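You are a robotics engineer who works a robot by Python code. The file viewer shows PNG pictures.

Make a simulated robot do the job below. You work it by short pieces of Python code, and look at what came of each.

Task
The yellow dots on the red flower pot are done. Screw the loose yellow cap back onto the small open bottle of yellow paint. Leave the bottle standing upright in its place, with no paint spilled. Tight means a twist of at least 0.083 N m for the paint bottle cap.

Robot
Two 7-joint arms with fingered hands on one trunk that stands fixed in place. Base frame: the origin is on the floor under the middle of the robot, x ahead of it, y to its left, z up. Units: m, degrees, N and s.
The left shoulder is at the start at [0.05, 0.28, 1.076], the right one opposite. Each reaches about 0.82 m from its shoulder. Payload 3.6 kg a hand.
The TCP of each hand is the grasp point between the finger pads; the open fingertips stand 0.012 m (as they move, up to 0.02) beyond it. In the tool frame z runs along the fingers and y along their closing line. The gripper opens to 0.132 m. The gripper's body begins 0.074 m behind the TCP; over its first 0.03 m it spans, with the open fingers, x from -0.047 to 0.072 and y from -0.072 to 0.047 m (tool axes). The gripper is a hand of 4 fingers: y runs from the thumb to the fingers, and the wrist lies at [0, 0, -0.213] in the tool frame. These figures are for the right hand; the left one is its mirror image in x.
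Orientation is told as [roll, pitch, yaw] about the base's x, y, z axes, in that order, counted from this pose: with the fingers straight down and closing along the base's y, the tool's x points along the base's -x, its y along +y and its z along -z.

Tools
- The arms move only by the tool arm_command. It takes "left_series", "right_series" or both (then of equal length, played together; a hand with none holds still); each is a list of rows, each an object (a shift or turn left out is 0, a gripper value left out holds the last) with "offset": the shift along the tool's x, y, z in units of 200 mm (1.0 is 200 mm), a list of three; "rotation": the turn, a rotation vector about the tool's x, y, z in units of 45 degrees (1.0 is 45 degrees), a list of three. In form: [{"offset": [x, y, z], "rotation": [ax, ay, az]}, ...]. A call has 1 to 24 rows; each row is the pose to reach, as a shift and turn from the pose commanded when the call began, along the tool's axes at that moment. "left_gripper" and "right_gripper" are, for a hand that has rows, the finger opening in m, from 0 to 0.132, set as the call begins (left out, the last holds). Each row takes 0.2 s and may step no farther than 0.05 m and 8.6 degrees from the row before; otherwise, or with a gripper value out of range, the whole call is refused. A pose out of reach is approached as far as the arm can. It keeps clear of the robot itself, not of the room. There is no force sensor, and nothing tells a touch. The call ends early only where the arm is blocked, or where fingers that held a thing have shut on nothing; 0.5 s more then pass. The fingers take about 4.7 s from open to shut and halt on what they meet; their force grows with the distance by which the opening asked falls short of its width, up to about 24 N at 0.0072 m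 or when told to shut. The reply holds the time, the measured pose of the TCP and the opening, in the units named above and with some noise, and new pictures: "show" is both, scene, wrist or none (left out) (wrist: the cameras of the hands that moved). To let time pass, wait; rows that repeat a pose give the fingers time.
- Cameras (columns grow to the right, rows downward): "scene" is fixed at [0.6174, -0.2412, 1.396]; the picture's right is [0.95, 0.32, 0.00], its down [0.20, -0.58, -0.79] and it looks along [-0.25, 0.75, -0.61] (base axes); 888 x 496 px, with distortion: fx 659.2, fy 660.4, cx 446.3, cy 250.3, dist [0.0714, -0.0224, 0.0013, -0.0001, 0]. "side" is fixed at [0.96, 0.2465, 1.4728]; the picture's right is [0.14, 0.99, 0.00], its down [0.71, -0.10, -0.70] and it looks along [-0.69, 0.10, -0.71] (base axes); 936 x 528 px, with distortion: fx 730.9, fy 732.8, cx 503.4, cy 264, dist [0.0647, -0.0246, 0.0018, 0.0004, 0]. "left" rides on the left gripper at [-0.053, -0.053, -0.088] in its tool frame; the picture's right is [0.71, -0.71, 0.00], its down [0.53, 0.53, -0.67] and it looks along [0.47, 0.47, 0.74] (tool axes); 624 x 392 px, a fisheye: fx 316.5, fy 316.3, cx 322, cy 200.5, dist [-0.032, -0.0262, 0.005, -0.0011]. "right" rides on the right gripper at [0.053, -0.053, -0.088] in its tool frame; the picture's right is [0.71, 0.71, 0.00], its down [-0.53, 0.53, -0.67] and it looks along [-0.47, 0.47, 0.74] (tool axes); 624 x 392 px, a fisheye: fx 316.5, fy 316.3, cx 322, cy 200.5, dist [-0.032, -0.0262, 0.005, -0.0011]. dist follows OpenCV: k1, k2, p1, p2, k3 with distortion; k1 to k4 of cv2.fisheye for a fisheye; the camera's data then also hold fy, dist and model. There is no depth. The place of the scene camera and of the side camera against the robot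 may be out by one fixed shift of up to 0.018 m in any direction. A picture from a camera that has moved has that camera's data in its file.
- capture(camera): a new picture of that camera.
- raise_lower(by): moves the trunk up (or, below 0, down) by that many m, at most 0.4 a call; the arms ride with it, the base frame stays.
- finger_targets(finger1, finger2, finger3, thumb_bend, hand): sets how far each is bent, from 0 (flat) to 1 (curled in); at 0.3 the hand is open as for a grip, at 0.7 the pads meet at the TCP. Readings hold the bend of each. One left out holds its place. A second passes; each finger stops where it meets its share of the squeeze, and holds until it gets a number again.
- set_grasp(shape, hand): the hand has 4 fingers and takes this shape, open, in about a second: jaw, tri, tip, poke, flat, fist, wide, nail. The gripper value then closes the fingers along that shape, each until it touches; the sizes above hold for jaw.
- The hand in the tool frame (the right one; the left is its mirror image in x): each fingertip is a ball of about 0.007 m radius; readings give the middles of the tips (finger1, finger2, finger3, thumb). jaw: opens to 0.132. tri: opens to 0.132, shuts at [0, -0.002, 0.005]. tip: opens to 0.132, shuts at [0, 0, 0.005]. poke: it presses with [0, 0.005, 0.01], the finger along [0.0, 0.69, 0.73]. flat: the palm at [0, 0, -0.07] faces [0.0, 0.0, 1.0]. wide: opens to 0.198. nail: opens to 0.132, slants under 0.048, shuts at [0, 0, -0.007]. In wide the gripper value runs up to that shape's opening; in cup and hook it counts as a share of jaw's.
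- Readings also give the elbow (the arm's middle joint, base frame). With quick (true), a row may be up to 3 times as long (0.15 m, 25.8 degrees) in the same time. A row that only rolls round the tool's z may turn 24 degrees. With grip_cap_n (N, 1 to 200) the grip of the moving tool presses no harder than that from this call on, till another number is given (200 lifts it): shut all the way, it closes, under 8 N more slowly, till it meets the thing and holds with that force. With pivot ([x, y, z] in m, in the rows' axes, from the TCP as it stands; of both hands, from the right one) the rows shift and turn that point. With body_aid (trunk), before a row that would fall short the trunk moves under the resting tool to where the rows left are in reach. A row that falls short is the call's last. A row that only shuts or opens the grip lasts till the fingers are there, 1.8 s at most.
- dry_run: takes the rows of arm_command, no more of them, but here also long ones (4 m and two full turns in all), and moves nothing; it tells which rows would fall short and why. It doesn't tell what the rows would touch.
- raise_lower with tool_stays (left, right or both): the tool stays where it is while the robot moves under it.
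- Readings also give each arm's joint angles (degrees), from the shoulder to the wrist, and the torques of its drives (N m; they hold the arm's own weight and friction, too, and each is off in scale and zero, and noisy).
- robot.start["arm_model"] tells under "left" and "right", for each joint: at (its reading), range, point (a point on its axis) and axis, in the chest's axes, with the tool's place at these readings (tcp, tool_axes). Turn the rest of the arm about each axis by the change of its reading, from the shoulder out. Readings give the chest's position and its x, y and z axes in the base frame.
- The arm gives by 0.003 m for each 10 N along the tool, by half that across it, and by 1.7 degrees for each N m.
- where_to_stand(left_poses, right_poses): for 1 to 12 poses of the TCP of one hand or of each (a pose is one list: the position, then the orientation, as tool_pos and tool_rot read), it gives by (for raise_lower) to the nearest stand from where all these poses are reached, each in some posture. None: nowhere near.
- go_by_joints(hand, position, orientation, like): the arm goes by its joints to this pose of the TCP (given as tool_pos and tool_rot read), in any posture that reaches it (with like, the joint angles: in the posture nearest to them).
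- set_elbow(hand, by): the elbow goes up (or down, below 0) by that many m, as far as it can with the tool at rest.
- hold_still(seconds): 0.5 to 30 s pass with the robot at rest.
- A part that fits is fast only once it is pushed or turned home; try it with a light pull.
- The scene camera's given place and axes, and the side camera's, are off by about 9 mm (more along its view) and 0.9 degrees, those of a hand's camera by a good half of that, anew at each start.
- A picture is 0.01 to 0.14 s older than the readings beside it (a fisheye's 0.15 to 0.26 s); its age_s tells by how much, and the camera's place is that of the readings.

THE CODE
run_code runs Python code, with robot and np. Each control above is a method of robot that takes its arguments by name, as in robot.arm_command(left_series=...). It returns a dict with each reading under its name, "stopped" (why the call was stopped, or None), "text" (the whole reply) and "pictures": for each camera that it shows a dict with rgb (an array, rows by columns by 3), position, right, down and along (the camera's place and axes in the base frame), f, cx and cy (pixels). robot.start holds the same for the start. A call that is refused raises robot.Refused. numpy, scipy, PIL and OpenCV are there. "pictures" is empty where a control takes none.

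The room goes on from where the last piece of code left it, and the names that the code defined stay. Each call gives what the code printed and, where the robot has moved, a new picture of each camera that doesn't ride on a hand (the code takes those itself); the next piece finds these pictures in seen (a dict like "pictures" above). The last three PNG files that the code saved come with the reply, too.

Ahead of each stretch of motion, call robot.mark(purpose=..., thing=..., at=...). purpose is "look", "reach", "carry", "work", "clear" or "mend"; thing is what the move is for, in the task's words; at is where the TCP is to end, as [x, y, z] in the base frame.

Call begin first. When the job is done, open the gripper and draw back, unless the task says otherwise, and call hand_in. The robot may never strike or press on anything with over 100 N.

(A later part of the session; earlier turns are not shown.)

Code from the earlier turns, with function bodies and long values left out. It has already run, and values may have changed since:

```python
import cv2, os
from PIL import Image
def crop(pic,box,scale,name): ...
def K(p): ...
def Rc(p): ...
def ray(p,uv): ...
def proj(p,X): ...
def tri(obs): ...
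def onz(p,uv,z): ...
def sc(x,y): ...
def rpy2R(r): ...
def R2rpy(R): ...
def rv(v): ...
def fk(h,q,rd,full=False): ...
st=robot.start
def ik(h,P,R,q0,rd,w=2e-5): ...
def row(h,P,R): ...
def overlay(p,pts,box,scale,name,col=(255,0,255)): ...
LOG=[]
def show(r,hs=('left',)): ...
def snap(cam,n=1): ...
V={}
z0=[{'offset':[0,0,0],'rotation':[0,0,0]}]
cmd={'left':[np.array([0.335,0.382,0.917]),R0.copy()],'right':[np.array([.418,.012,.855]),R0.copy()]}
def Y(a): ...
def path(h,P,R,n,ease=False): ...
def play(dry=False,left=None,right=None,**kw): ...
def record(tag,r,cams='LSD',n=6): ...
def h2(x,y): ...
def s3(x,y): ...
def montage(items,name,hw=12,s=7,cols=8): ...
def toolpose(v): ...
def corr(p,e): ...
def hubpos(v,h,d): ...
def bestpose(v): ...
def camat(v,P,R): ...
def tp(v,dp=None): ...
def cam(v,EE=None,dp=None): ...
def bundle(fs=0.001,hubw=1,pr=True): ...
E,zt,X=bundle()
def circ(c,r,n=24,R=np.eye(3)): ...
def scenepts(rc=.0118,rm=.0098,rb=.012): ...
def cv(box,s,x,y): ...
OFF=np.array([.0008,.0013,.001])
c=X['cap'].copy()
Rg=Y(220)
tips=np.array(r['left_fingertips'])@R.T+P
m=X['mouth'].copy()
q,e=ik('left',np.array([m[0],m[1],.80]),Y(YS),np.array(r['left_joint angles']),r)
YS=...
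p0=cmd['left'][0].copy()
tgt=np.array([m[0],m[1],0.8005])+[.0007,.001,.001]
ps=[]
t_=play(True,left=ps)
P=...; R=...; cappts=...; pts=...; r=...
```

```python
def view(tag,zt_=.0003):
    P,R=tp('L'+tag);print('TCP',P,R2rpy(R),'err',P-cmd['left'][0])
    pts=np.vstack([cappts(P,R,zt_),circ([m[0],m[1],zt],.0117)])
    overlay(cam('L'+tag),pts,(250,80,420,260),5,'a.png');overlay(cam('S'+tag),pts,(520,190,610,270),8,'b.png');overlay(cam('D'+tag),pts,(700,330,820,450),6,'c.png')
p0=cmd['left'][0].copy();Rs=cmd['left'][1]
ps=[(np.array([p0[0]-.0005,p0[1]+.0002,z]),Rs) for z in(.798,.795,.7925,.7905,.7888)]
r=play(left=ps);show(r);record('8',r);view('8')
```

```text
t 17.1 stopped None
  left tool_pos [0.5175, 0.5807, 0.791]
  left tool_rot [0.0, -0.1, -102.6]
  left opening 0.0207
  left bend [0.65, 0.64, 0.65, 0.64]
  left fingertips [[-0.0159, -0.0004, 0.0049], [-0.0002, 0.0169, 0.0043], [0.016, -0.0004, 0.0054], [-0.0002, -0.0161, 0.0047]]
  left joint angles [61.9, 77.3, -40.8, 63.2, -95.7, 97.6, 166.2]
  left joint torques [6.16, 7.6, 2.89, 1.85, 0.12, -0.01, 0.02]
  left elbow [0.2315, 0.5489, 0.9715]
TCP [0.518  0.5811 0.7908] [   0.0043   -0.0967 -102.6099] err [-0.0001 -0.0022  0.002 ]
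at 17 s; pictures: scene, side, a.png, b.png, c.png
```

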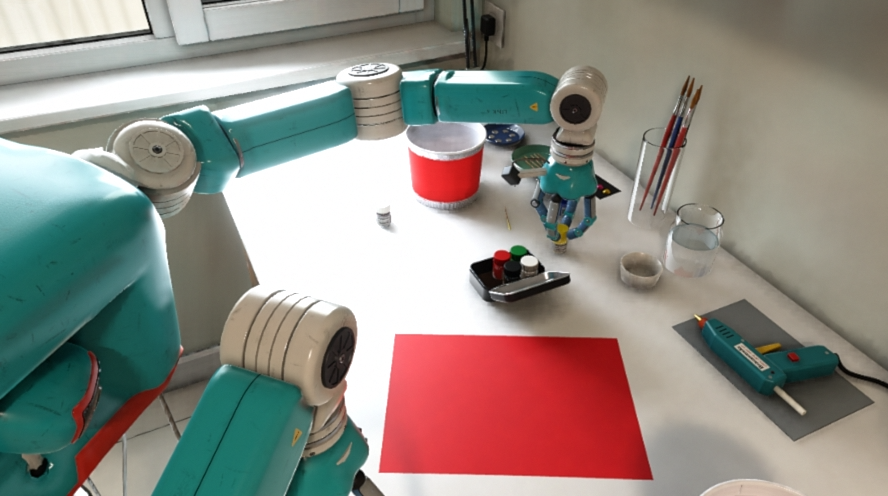

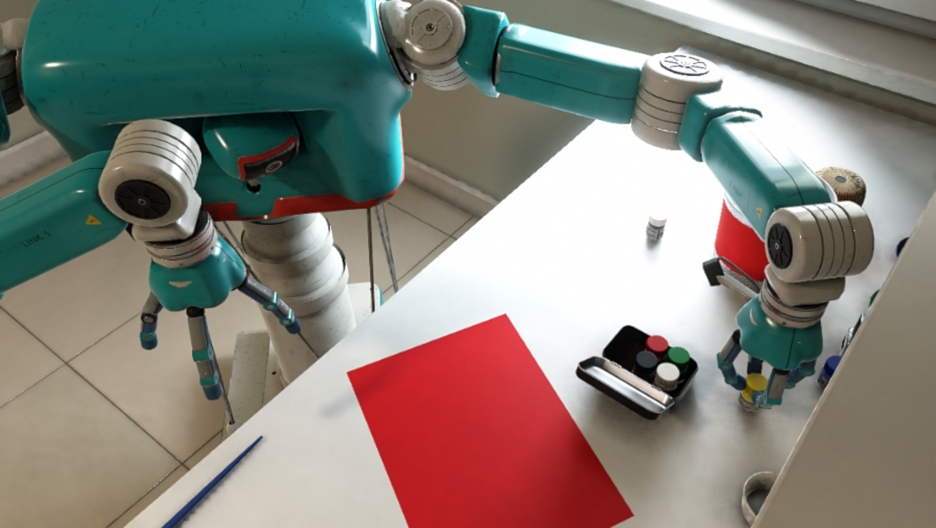

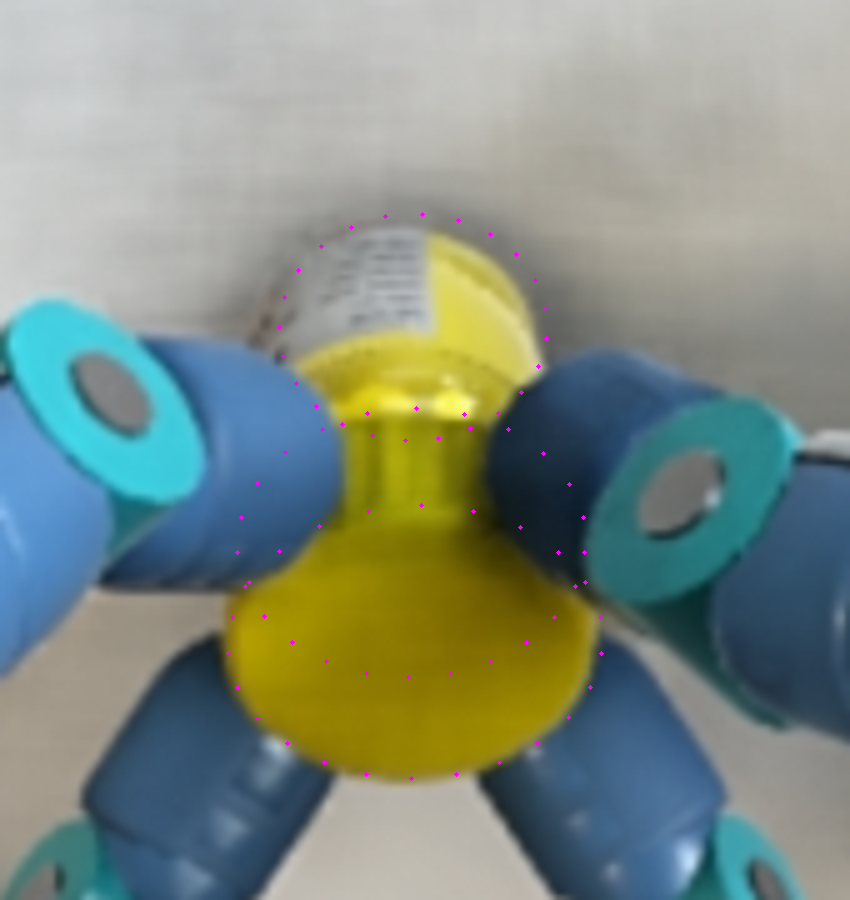

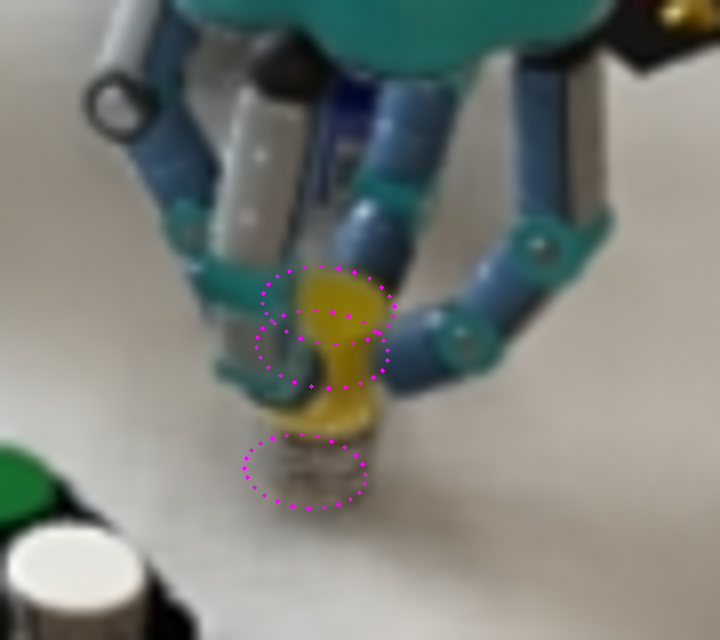

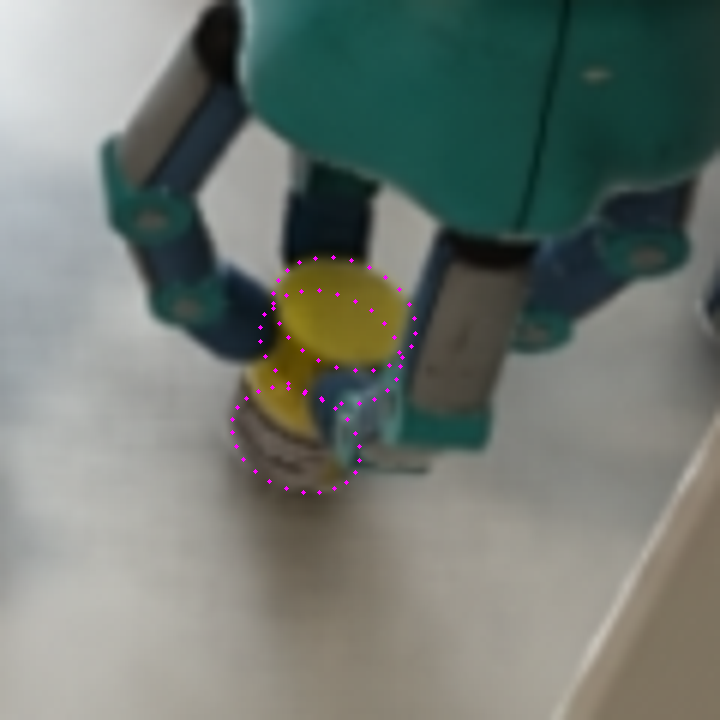

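```python
yaw=YS
p0=cmd['left'][0].copy()
robot.mark(purpose='work',thing='yellow cap',at=[m[0],m[1],0.789])
ps=[(p0+[0,.0003,-.001],Y(yaw))]
for i in range(1,13): ps.append((p0+[0,.0003,-.001-.003*8*i/360],Y(yaw-8*i)))
r=play(left=ps);yaw-=96;show(r);record('9',r);view('9')
```

```text
t 20.1 stopped None
  left tool_pos [0.5177, 0.5824, 0.7892]
  left tool_rot [0.1, 0.0, 161.4]
  left opening 0.0211
  left bend [0.65, 0.64, 0.65, 0.64]
  left fingertips [[-0.0159, -0.0004, 0.0049], [-0.0003, 0.017, 0.0045], [0.016, -0.0004, 0.0054], [-0.0002, -0.0161, 0.0047]]
  left joint angles [62.9, 77.9, -43.2, 63.0, -94.3, 96.5, 70.0]
  left joint torques [6.37, 7.1, 2.27, 0.57, 0.0, 0.08, -0.04]
  left elbow [0.231, 0.5474, 0.9756]
TCP [0.5179 0.5825 0.7897] [  0.0791   0.045  161.3815] err [-0.0002 -0.0011  0.0027]
at 20 s; pictures: scene, side, a.png, b.png, c.png
```

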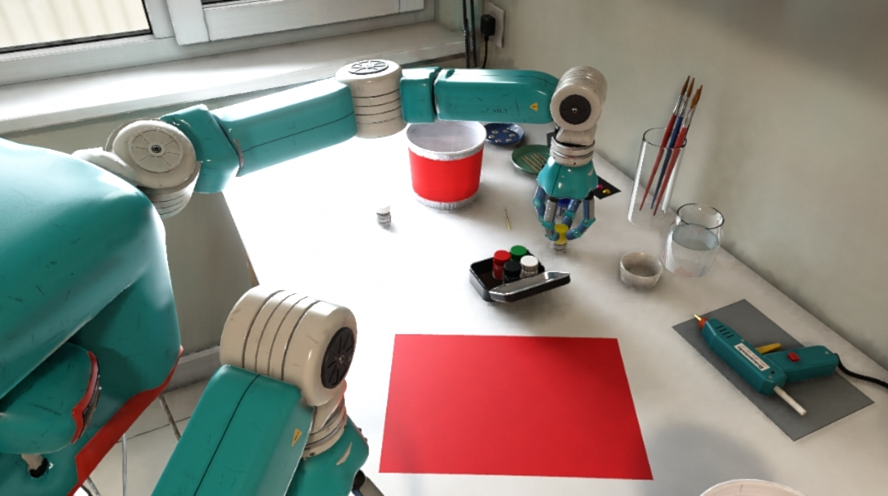

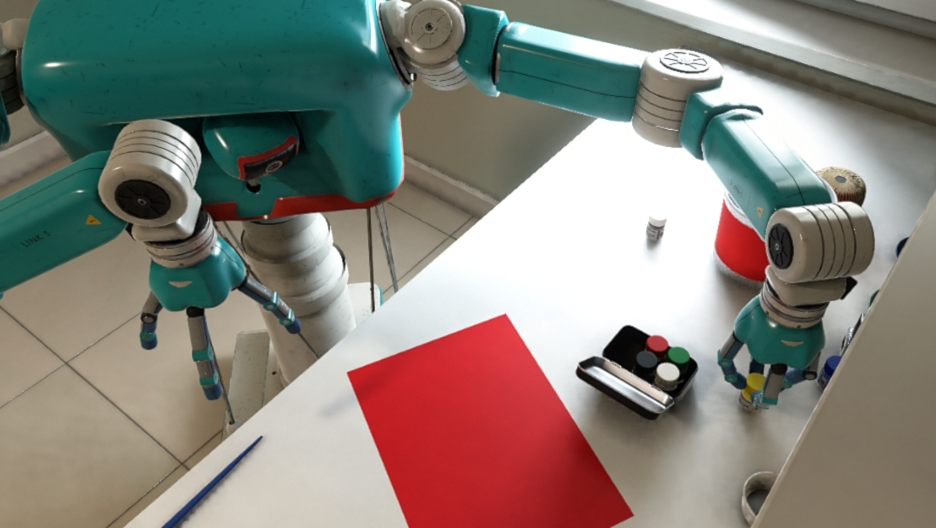

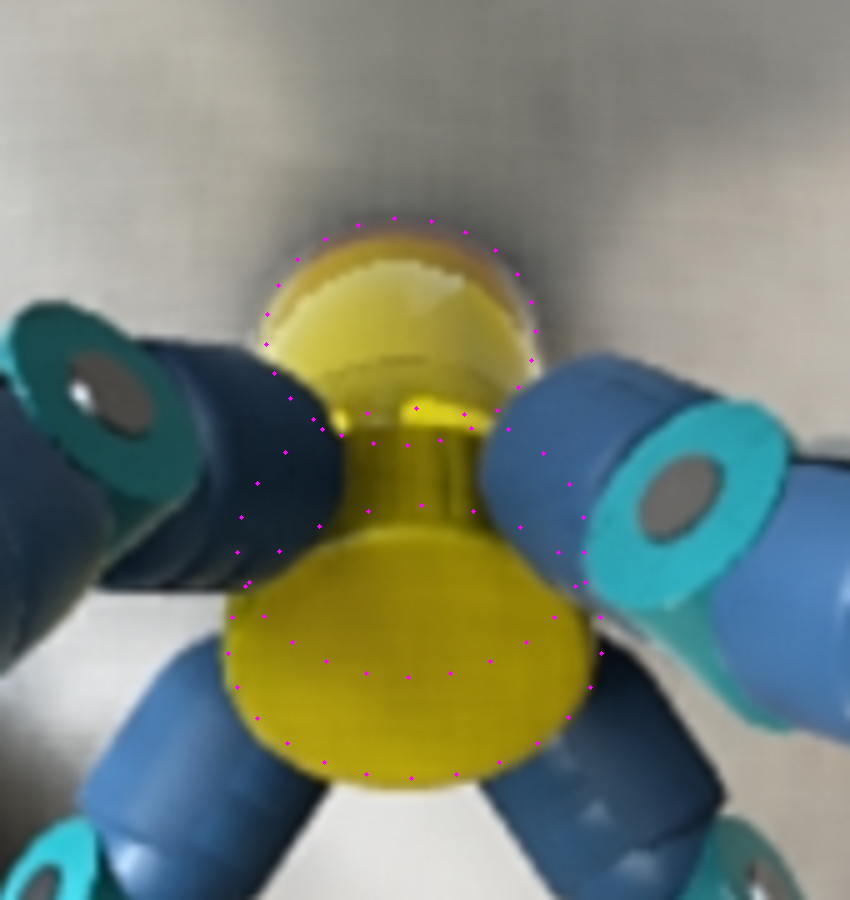

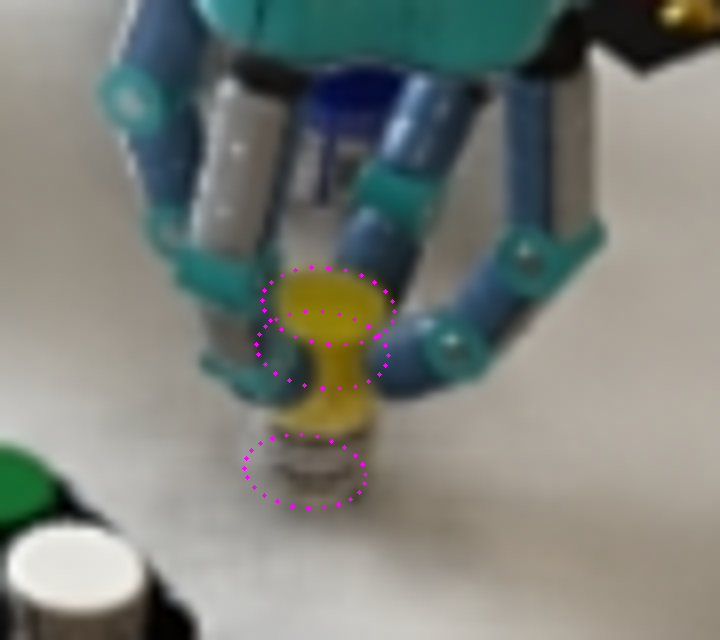

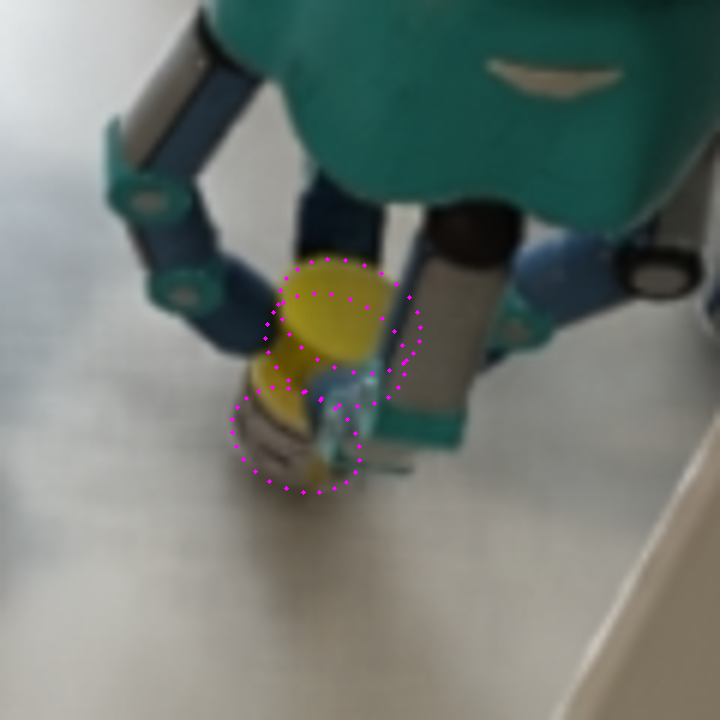

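```python
x,e=tri([(cam('S8'),(504,168)),(cam('D8'),(704,265))]);P,R=tp('L8');rc_=np.hypot(*(x-P)[:2]);print(x,e,rc_)
g=onz(cam('S1'),sc(745,510),zt);print(g,np.hypot(*(g-P)[:2]))
if np.hypot(*(g-P)[:2])-0.036-rc_>0.01:
    p0=cmd['left'][0].copy()
    ps=[(p0+[0,0,-.003*8*i/360],Y(yaw-8*i)) for i in range(1,17)]
    r=play(left=ps);yaw-=128;show(r);record('10',r);view('10')
```

```text
[0.4388 0.5261 0.9069] [0.0044, 0.0044] 0.09642427556445796
[0.6434 0.7073 0.7494] 0.1778680172242906
t 23.6 stopped None
  left tool_pos [0.5178, 0.5831, 0.7894]
  left tool_rot [-0.3, -0.3, 33.5]
  left opening 0.0211
  left bend [0.65, 0.64, 0.65, 0.64]
  left fingertips [[-0.0159, -0.0004, 0.0049], [-0.0003, 0.017, 0.0045], [0.016, -0.0004, 0.0054], [-0.0002, -0.0161, 0.0047]]
  left joint angles [63.6, 78.7, -45.5, 63.6, -92.9, 95.1, -57.7]
  left joint torques [5.87, 7.71, 2.92, 1.18, -0.05, -0.17, -0.09]
  left elbow [0.2288, 0.5473, 0.9764]
TCP [0.5181 0.582  0.789 ] [-0.2541 -0.2941 33.413 ] err [ 0.     -0.0016  0.0031]
at 24 s; pictures: scene, side, a.png, b.png, c.png
```

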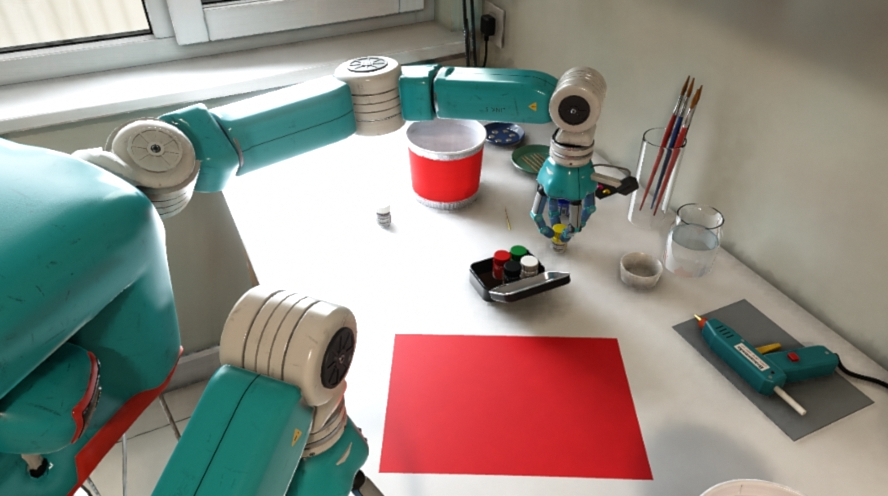

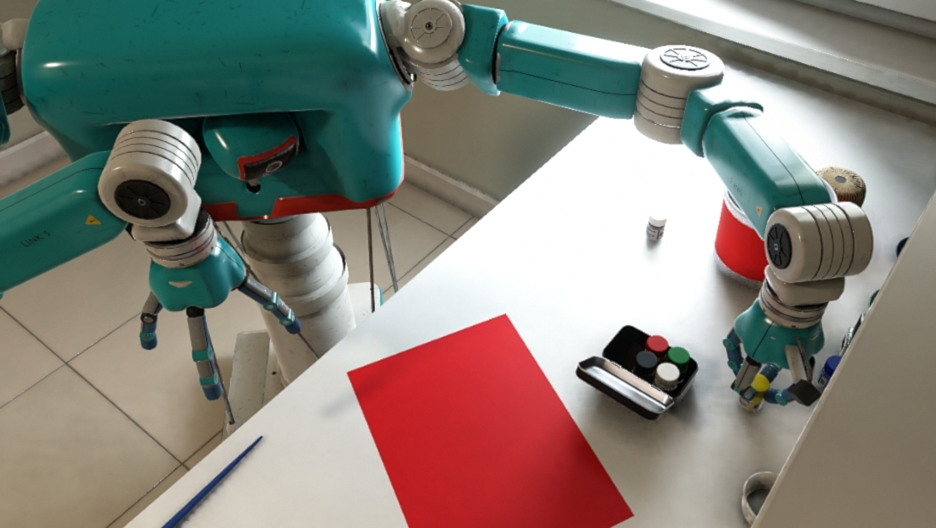

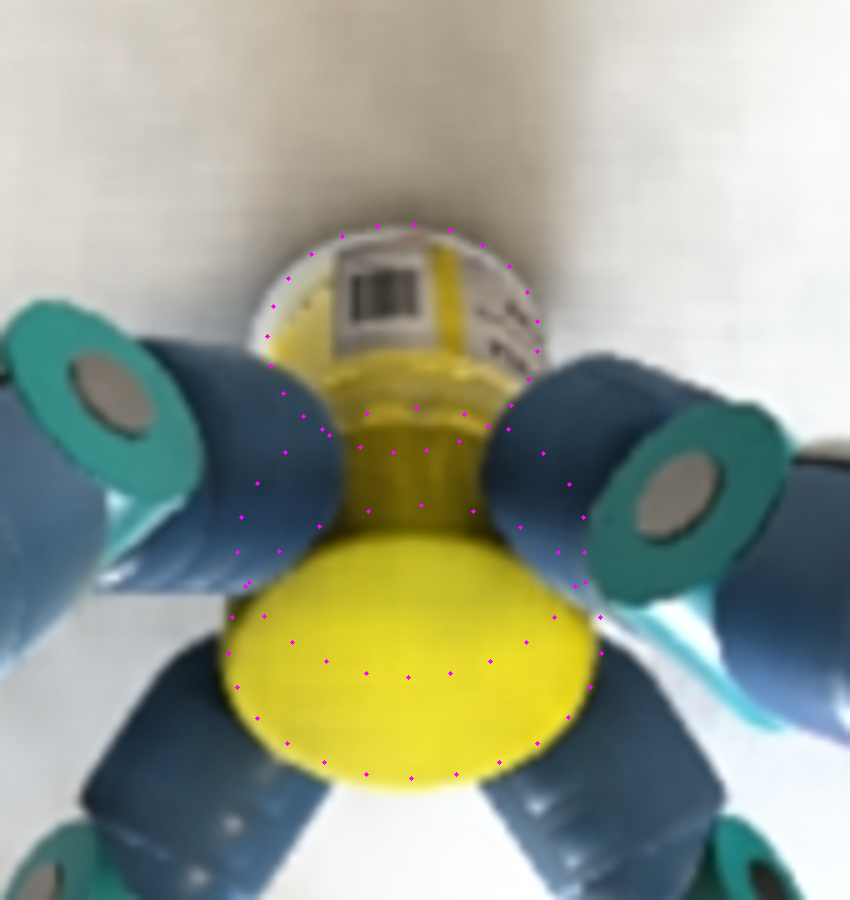

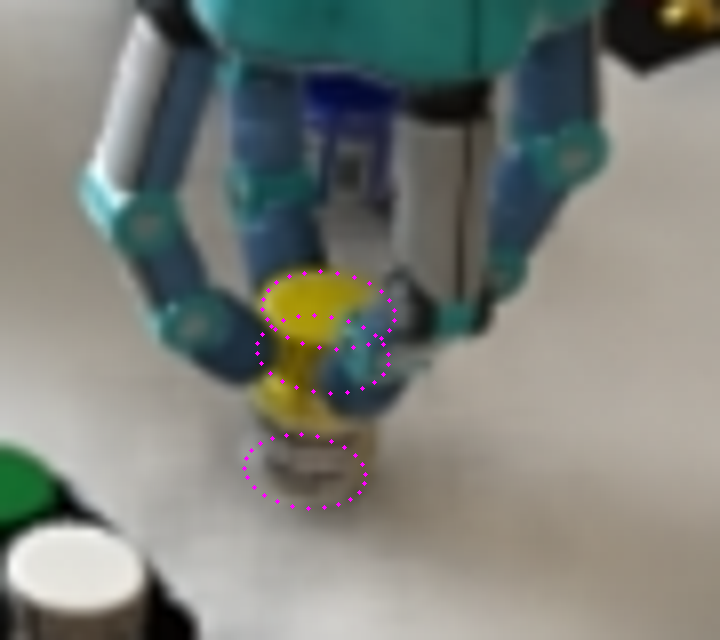

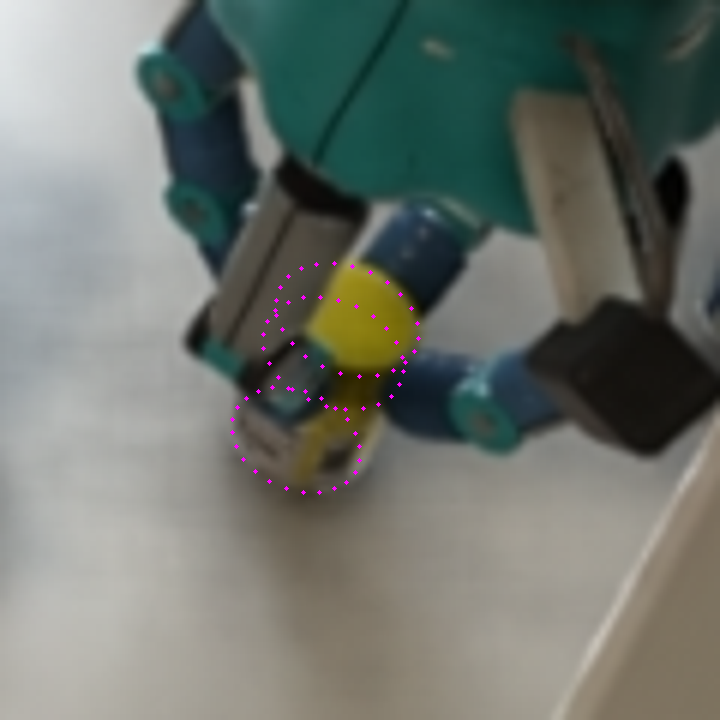

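```python
p0=cmd['left'][0].copy()
ps=[(p0+[0,0,-.0025*8.3*i/360],Y(yaw-8.3*i)) for i in range(1,14)]
r=play(left=ps);yaw-=8.3*13;show(r);record('11',r);view('11')
def unwrap(v,c,z0,z1,rad=.012,ppd=3,ppm=5):
    p=cam(v);az=np.radians(np.arange(-180,180,1/ppd));zs=np.arange(z1,z0,-.001/ppm);A,Z=np.meshgrid(az,zs)
    Xs=np.c_[c[0]+rad*np.cos(A).ravel(),c[1]+rad*np.sin(A).ravel(),Z.ravel()]
    uv=proj(p,Xs).reshape(*A.shape,2).astype(np.float32);im=cv2.remap(p['rgb'],uv[...,0],uv[...,1],cv2.INTER_CUBIC)
    d=p['position'][:2]-np.array(c[:2]);im[(np.cos(A)*d[0]+np.sin(A)*d[1])/np.hypot(*d)<.25]=0
    for a in range(-180,180,30):cv2.line(im,((a+180)*ppd,0),((a+180)*ppd,6),(255,0,255));cv2.putText(im,str(a),((a+180)*ppd+2,14),0,.35,(255,0,255))
    cv2.putText(im,v,(2,40),0,.5,(0,255,255));return im
Image.fromarray(np.vstack([unwrap(v,m,zt,zt+.026) for v in('D1','L7','D10','L10','D11','L11','S1','S11')])).save('c.png')
```

```text
t 26.5 stopped None
  left tool_pos [0.5182, 0.583, 0.7889]
  left tool_rot [0.3, -0.2, -74.3]
  left opening 0.0211
  left bend [0.65, 0.64, 0.65, 0.64]
  left fingertips [[-0.0156, 0.0, 0.0042], [-0.0003, 0.017, 0.0045], [0.016, -0.0004, 0.0054], [-0.0002, -0.0161, 0.0047]]
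  left joint angles [64.2, 79.0, -47.0, 63.6, -92.1, 94.4, -165.3]
  left joint torques [5.28, 7.38, 2.3, 1.08, -0.02, 0.04, -0.09]
  left elbow [0.2299, 0.5498, 0.9811]
TCP [0.5184 0.5823 0.7884] [  0.3258  -0.1372 -74.3126] err [ 0.0003 -0.0013  0.0032]
at 26 s; pictures: scene, side, a.png, b.png, c.png
```

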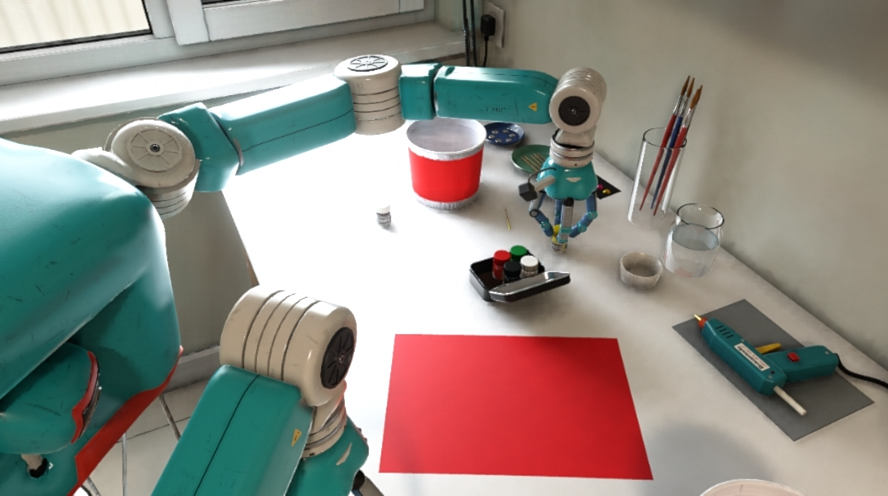

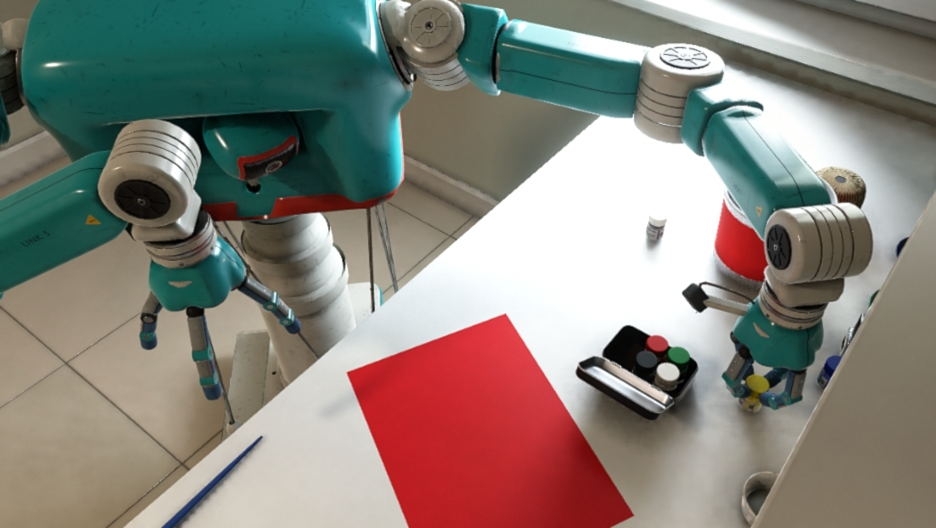

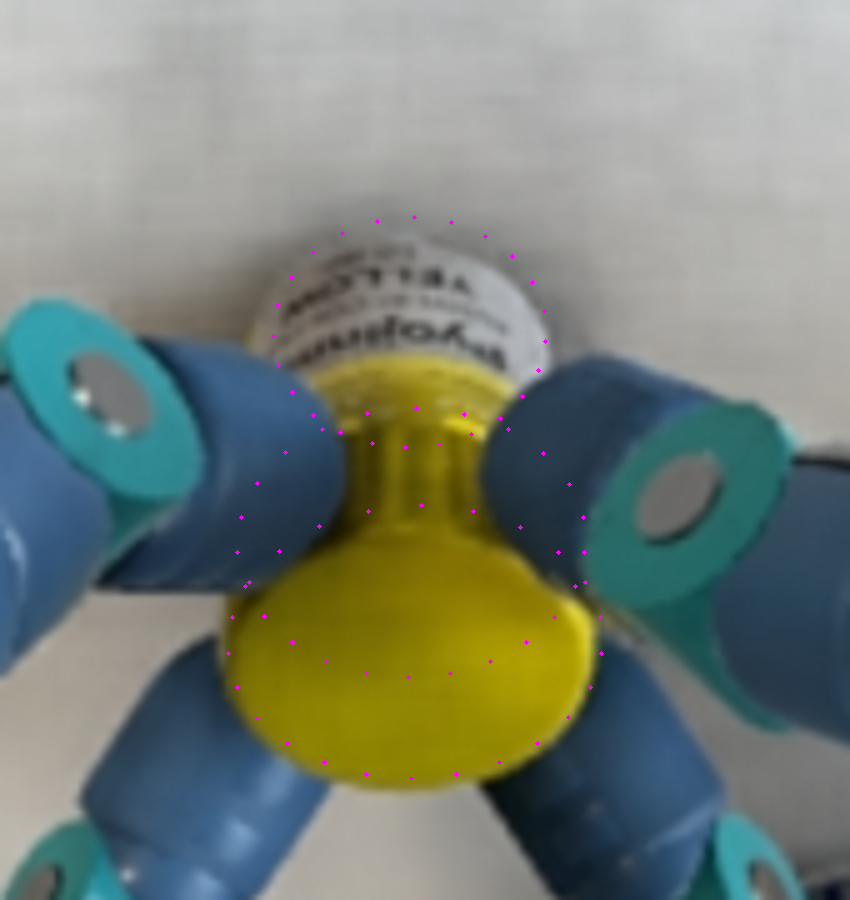

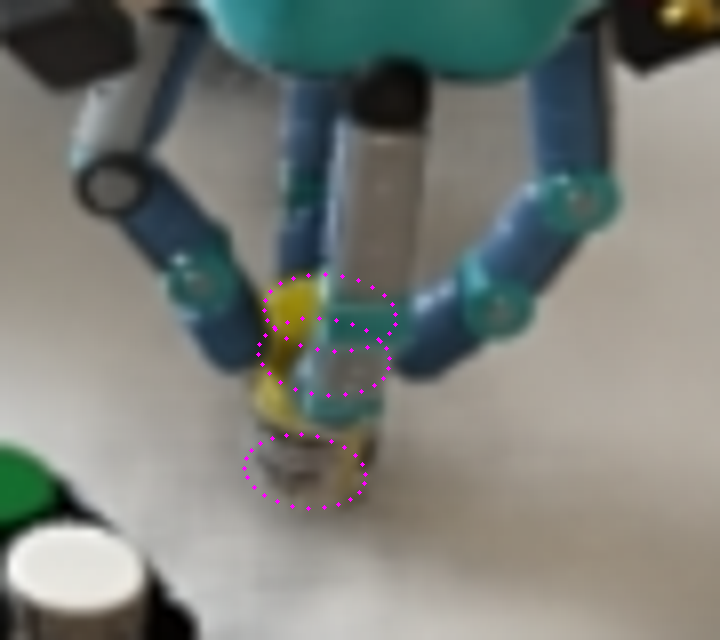

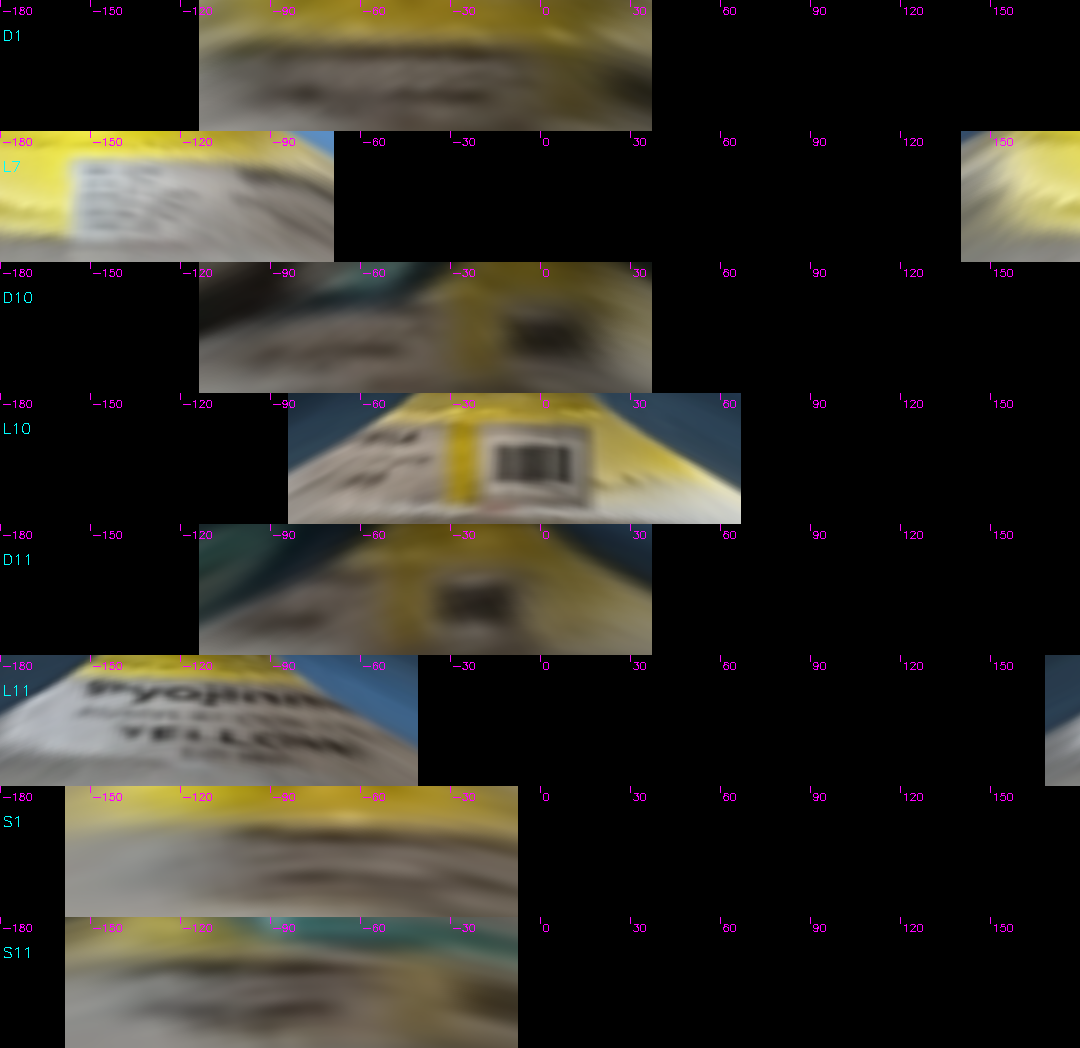

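```python
HOME=cmd['left'][0].copy();print(HOME,yaw)
robot.mark(purpose='carry',thing='bottle of yellow paint',at=[m[0],m[1],0.795])
r=play(left=path('left',HOME+[0,-.0003,.0098],cmd['left'][1],4));show(r);record('12',r);view('12')
def RH(az,al):
    az,al=np.radians([az,al]);z=np.array([np.cos(al)*np.cos(az),np.cos(al)*np.sin(az),np.sin(al)]);x=np.array([-np.sin(al)*np.cos(az),-np.sin(al)*np.sin(az),np.cos(al)])
    return np.c_[x,np.cross(z,x),z]
for G in([.42,.22,.99],[.43,.18,.99],[.45,.2,1.0]):
    G=np.array(G)
    print(G,'left',*ik('left',G+[0,0,.028],Y(130),np.array([64,88,-36,90,-83,105,100.]),st))
    for az in(70,90):
        Rr=RH(az,45);q,e=ik('right',G-Rr[:,2]*.005,Rr,np.array([60,10,-50,70,80,50,-90.]),st);pp=fk('right',q,st,True)[2]
        print('  ',az,q,e,'elbow',pp[3],'wrist',pp[5])
```

```text
[0.5181 0.5836 0.7852] -74.65030344530194
t 27.5 stopped None
  left tool_pos [0.5169, 0.582, 0.7957]
  left tool_rot [0.1, -0.1, -74.4]
  left opening 0.0211
  left bend [0.65, 0.64, 0.65, 0.64]
  left fingertips [[-0.0162, -0.0002, 0.0053], [-0.0003, 0.017, 0.0045], [0.016, -0.0004, 0.0054], [-0.0002, -0.0161, 0.0047]]
  left joint angles [64.9, 79.3, -46.9, 63.6, -92.0, 95.4, -165.4]
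  left joint torques [7.59, 8.74, 3.73, 1.1, 0.0, 0.06, -0.02]
  left elbow [0.2296, 0.5495, 0.9832]
TCP [0.5172 0.5827 0.795 ] [  0.1229  -0.1222 -74.4025] err [-0.0009 -0.0006  0.    ]
[0.42 0.22 0.99] left [ 82.8522  57.8076 -44.928  108.7651 -78.3483 112.4844 111.1517] 6.072542736650364e-07
   70 [ 67.26    -0.2414 -84.7734  66.9333  74.6308  61.5283  75.0057] 4.917518644350214e-06 elbow [ 0.3109 -0.1946  0.9243] wrist [0.3673 0.0752 0.836 ]
   90 [  29.7668  -23.      -19.5493   78.7635  -74.2708   49.3892 -172.    ] 0.05821284835453047 elbow [ 0.1671 -0.137   0.8231] wrist [0.4007 0.02   0.8908]
[0.43 0.18 0.99] left [ 86.0774  50.9618 -47.4007 104.5939 -80.2028 112.3362 113.925 ] 6.838238674993904e-07
   70 [ 66.4559   7.2097 -85.2753  74.3631  74.6252  61.8688  74.9713] 4.530026287305626e-06 elbow [ 0.3214 -0.2342  0.9259] wrist [0.3773 0.0352 0.836 ]
   90 [  28.1149  -23.      -13.4836   80.0372  -74.0298   56.6121 -172.    ] 0.04830949748835549 elbow [ 0.1625 -0.1408  0.8188] wrist [ 0.4143 -0.0118  0.8799]
[0.45 0.2  1.  ] left [ 86.3312  52.3454 -46.7552  99.9091 -81.2613 113.7634 108.0605] 6.285329955857093e-07
   70 [ 69.0874   3.2209 -83.9662  66.4839  74.3175  61.4519  79.4261] 5.053572139400197e-06 elbow [ 0.3218 -0.2094  0.9357] wrist [0.3973 0.0552 0.846 ]
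   90 [  34.0102  -23.      -12.6476   75.359   -73.2851   53.5009 -172.    ] 0.05378849411864918 elbow [ 0.1845 -0.1364  0.8327] wrist [0.4301 0.0036 0.895 ]
at 28 s; pictures: scene, side, a.png, b.png, c.png
```

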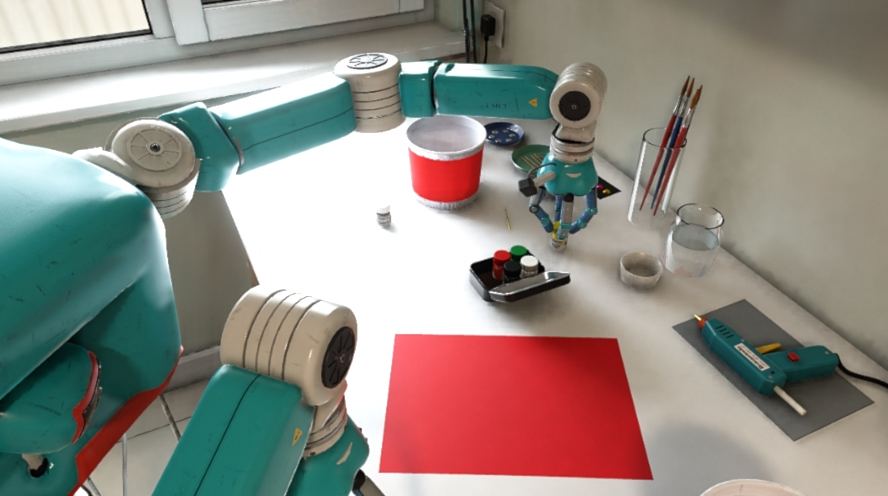

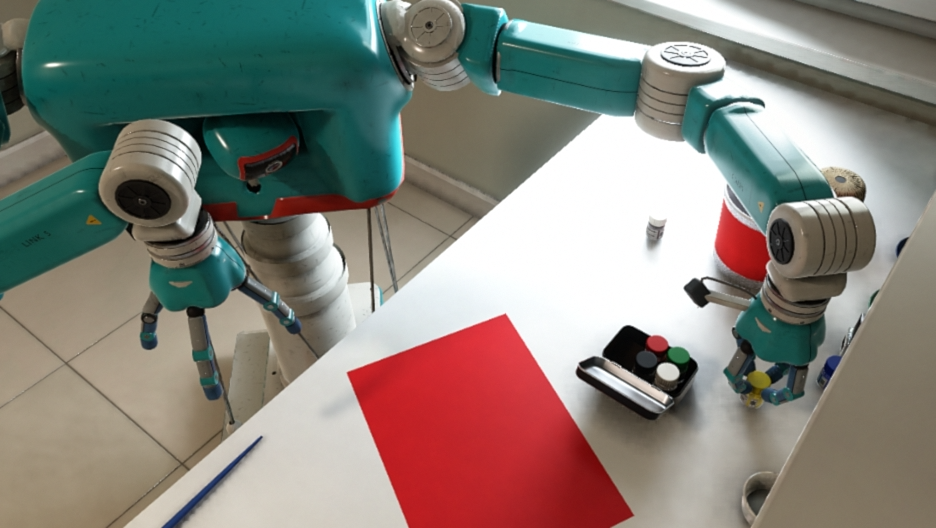

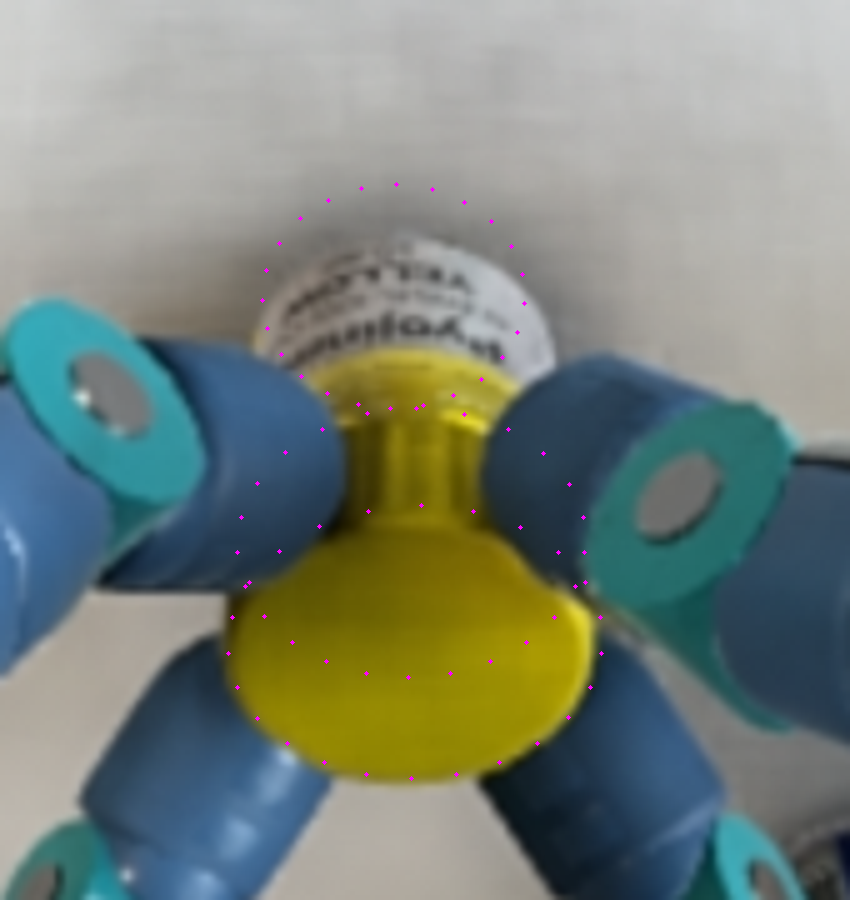

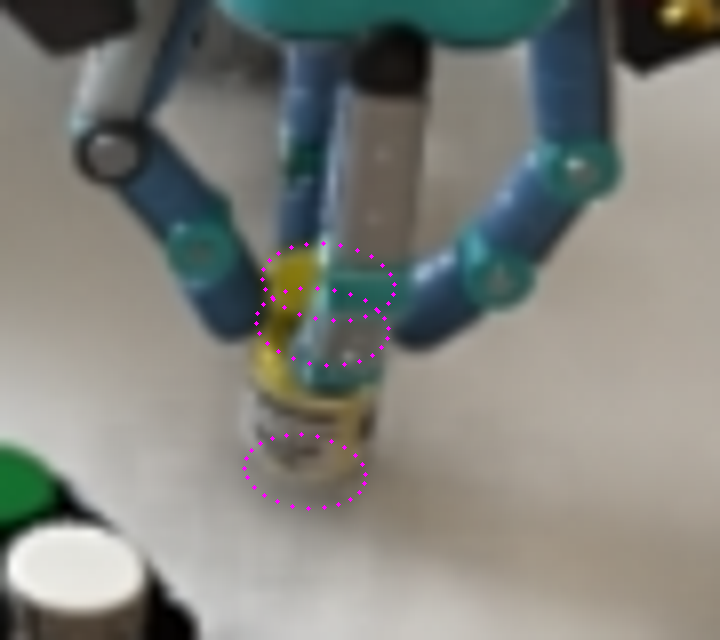

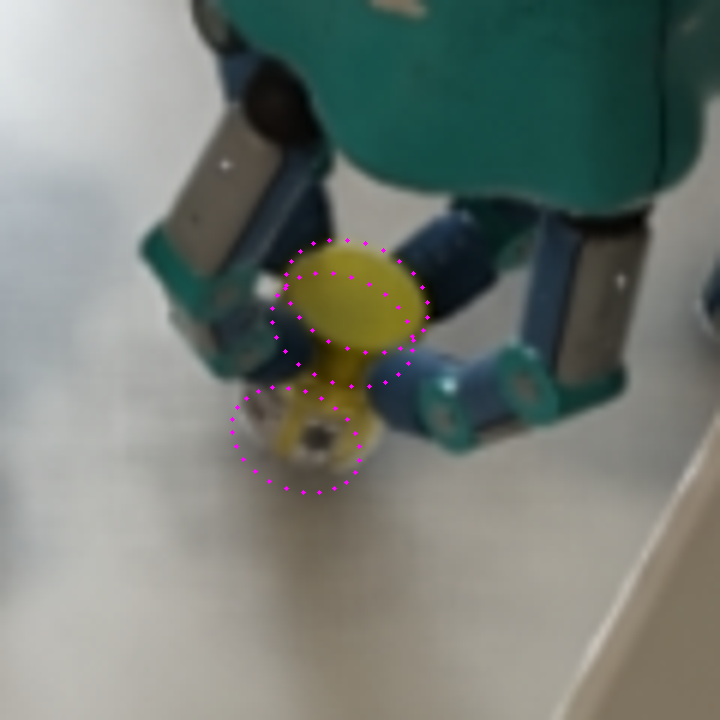

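```python
G=np.array([.43,.19,.995]);Rr=RH(70,45)
robot.mark(purpose='carry',thing='bottle of yellow paint',at=[m[0],m[1],0.905])
r=robot.raise_lower(by=0.11);LOG.append(r);print(r['stopped'])
robot.mark(purpose='reach',thing='bottle of yellow paint',at=G.tolist())
r=robot.set_grasp(shape='tip',hand='right');LOG.append(r);show(r,('left','right'));record('13',r,'LRSD')
print(robot.dry_run(left_series=z0,right_series=z0)['text'])
for v in('L13','R13'):P,R=tp(v);print(P,R2rpy(R))
crop(V['L13'],(250,80,420,260),4,'a.png')
```

```text
None
t 30.3 stopped None
  left tool_pos [0.5177, 0.5813, 0.9042]
  left tool_rot [0.1, -0.1, -74.4]
  left opening 0.0211
  left bend [0.65, 0.64, 0.65, 0.64]
  left fingertips [[-0.0162, -0.0002, 0.0053], [-0.0003, 0.017, 0.0045], [0.016, -0.0004, 0.0054], [0.0, -0.0163, 0.004]]
  left joint angles [66.1, 74.5, -52.6, 56.9, -92.4, 94.7, -167.9]
  left joint torques [8.07, 7.8, 3.4, 0.84, 0.02, 0.03, -0.06]
  left elbow [0.2289, 0.5359, 1.0973]
  right tool_pos [0.4185, 0.0122, 0.9619]
  right tool_rot [0.1, -0.1, 0.2]
  right opening 0.1322
  right bend [0.06, 0.3, 0.06, 0.27]
  right fingertips [[0.0952, 0.0004, -0.0093], [0.0007, 0.0718, 0.005], [-0.0954, -0.0004, -0.0087], [0.0004, -0.0728, 0.0054]]
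  right joint angles [85.0, 15.2, -47.6, 88.3, 79.5, -114.6, -5.6]
  right joint torques [13.44, 4.12, 6.78, 0.55, 0.1, 0.16, -0.15]
  right elbow [0.3622, -0.2459, 1.0569]
every row is in reach
left fingertips at the last pose, as now bent (base frame): [[0.522, 0.567, 0.9], [0.534, 0.587, 0.9], [0.513, 0.598, 0.9], [0.502, 0.578, 0.901]]
right fingertips at the last pose, as now bent (base frame): [[0.323, 0.012, 0.973], [0.418, 0.084, 0.959], [0.513, 0.012, 0.973], [0.418, -0.061, 0.959]]
[0.5178 0.5817 0.9036] [  0.0999  -0.0885 -74.401 ]
[0.4185 0.0119 0.962 ] [ 0.1167 -0.0563  0.1259]
at 30 s; pictures: scene, side, a.png
```

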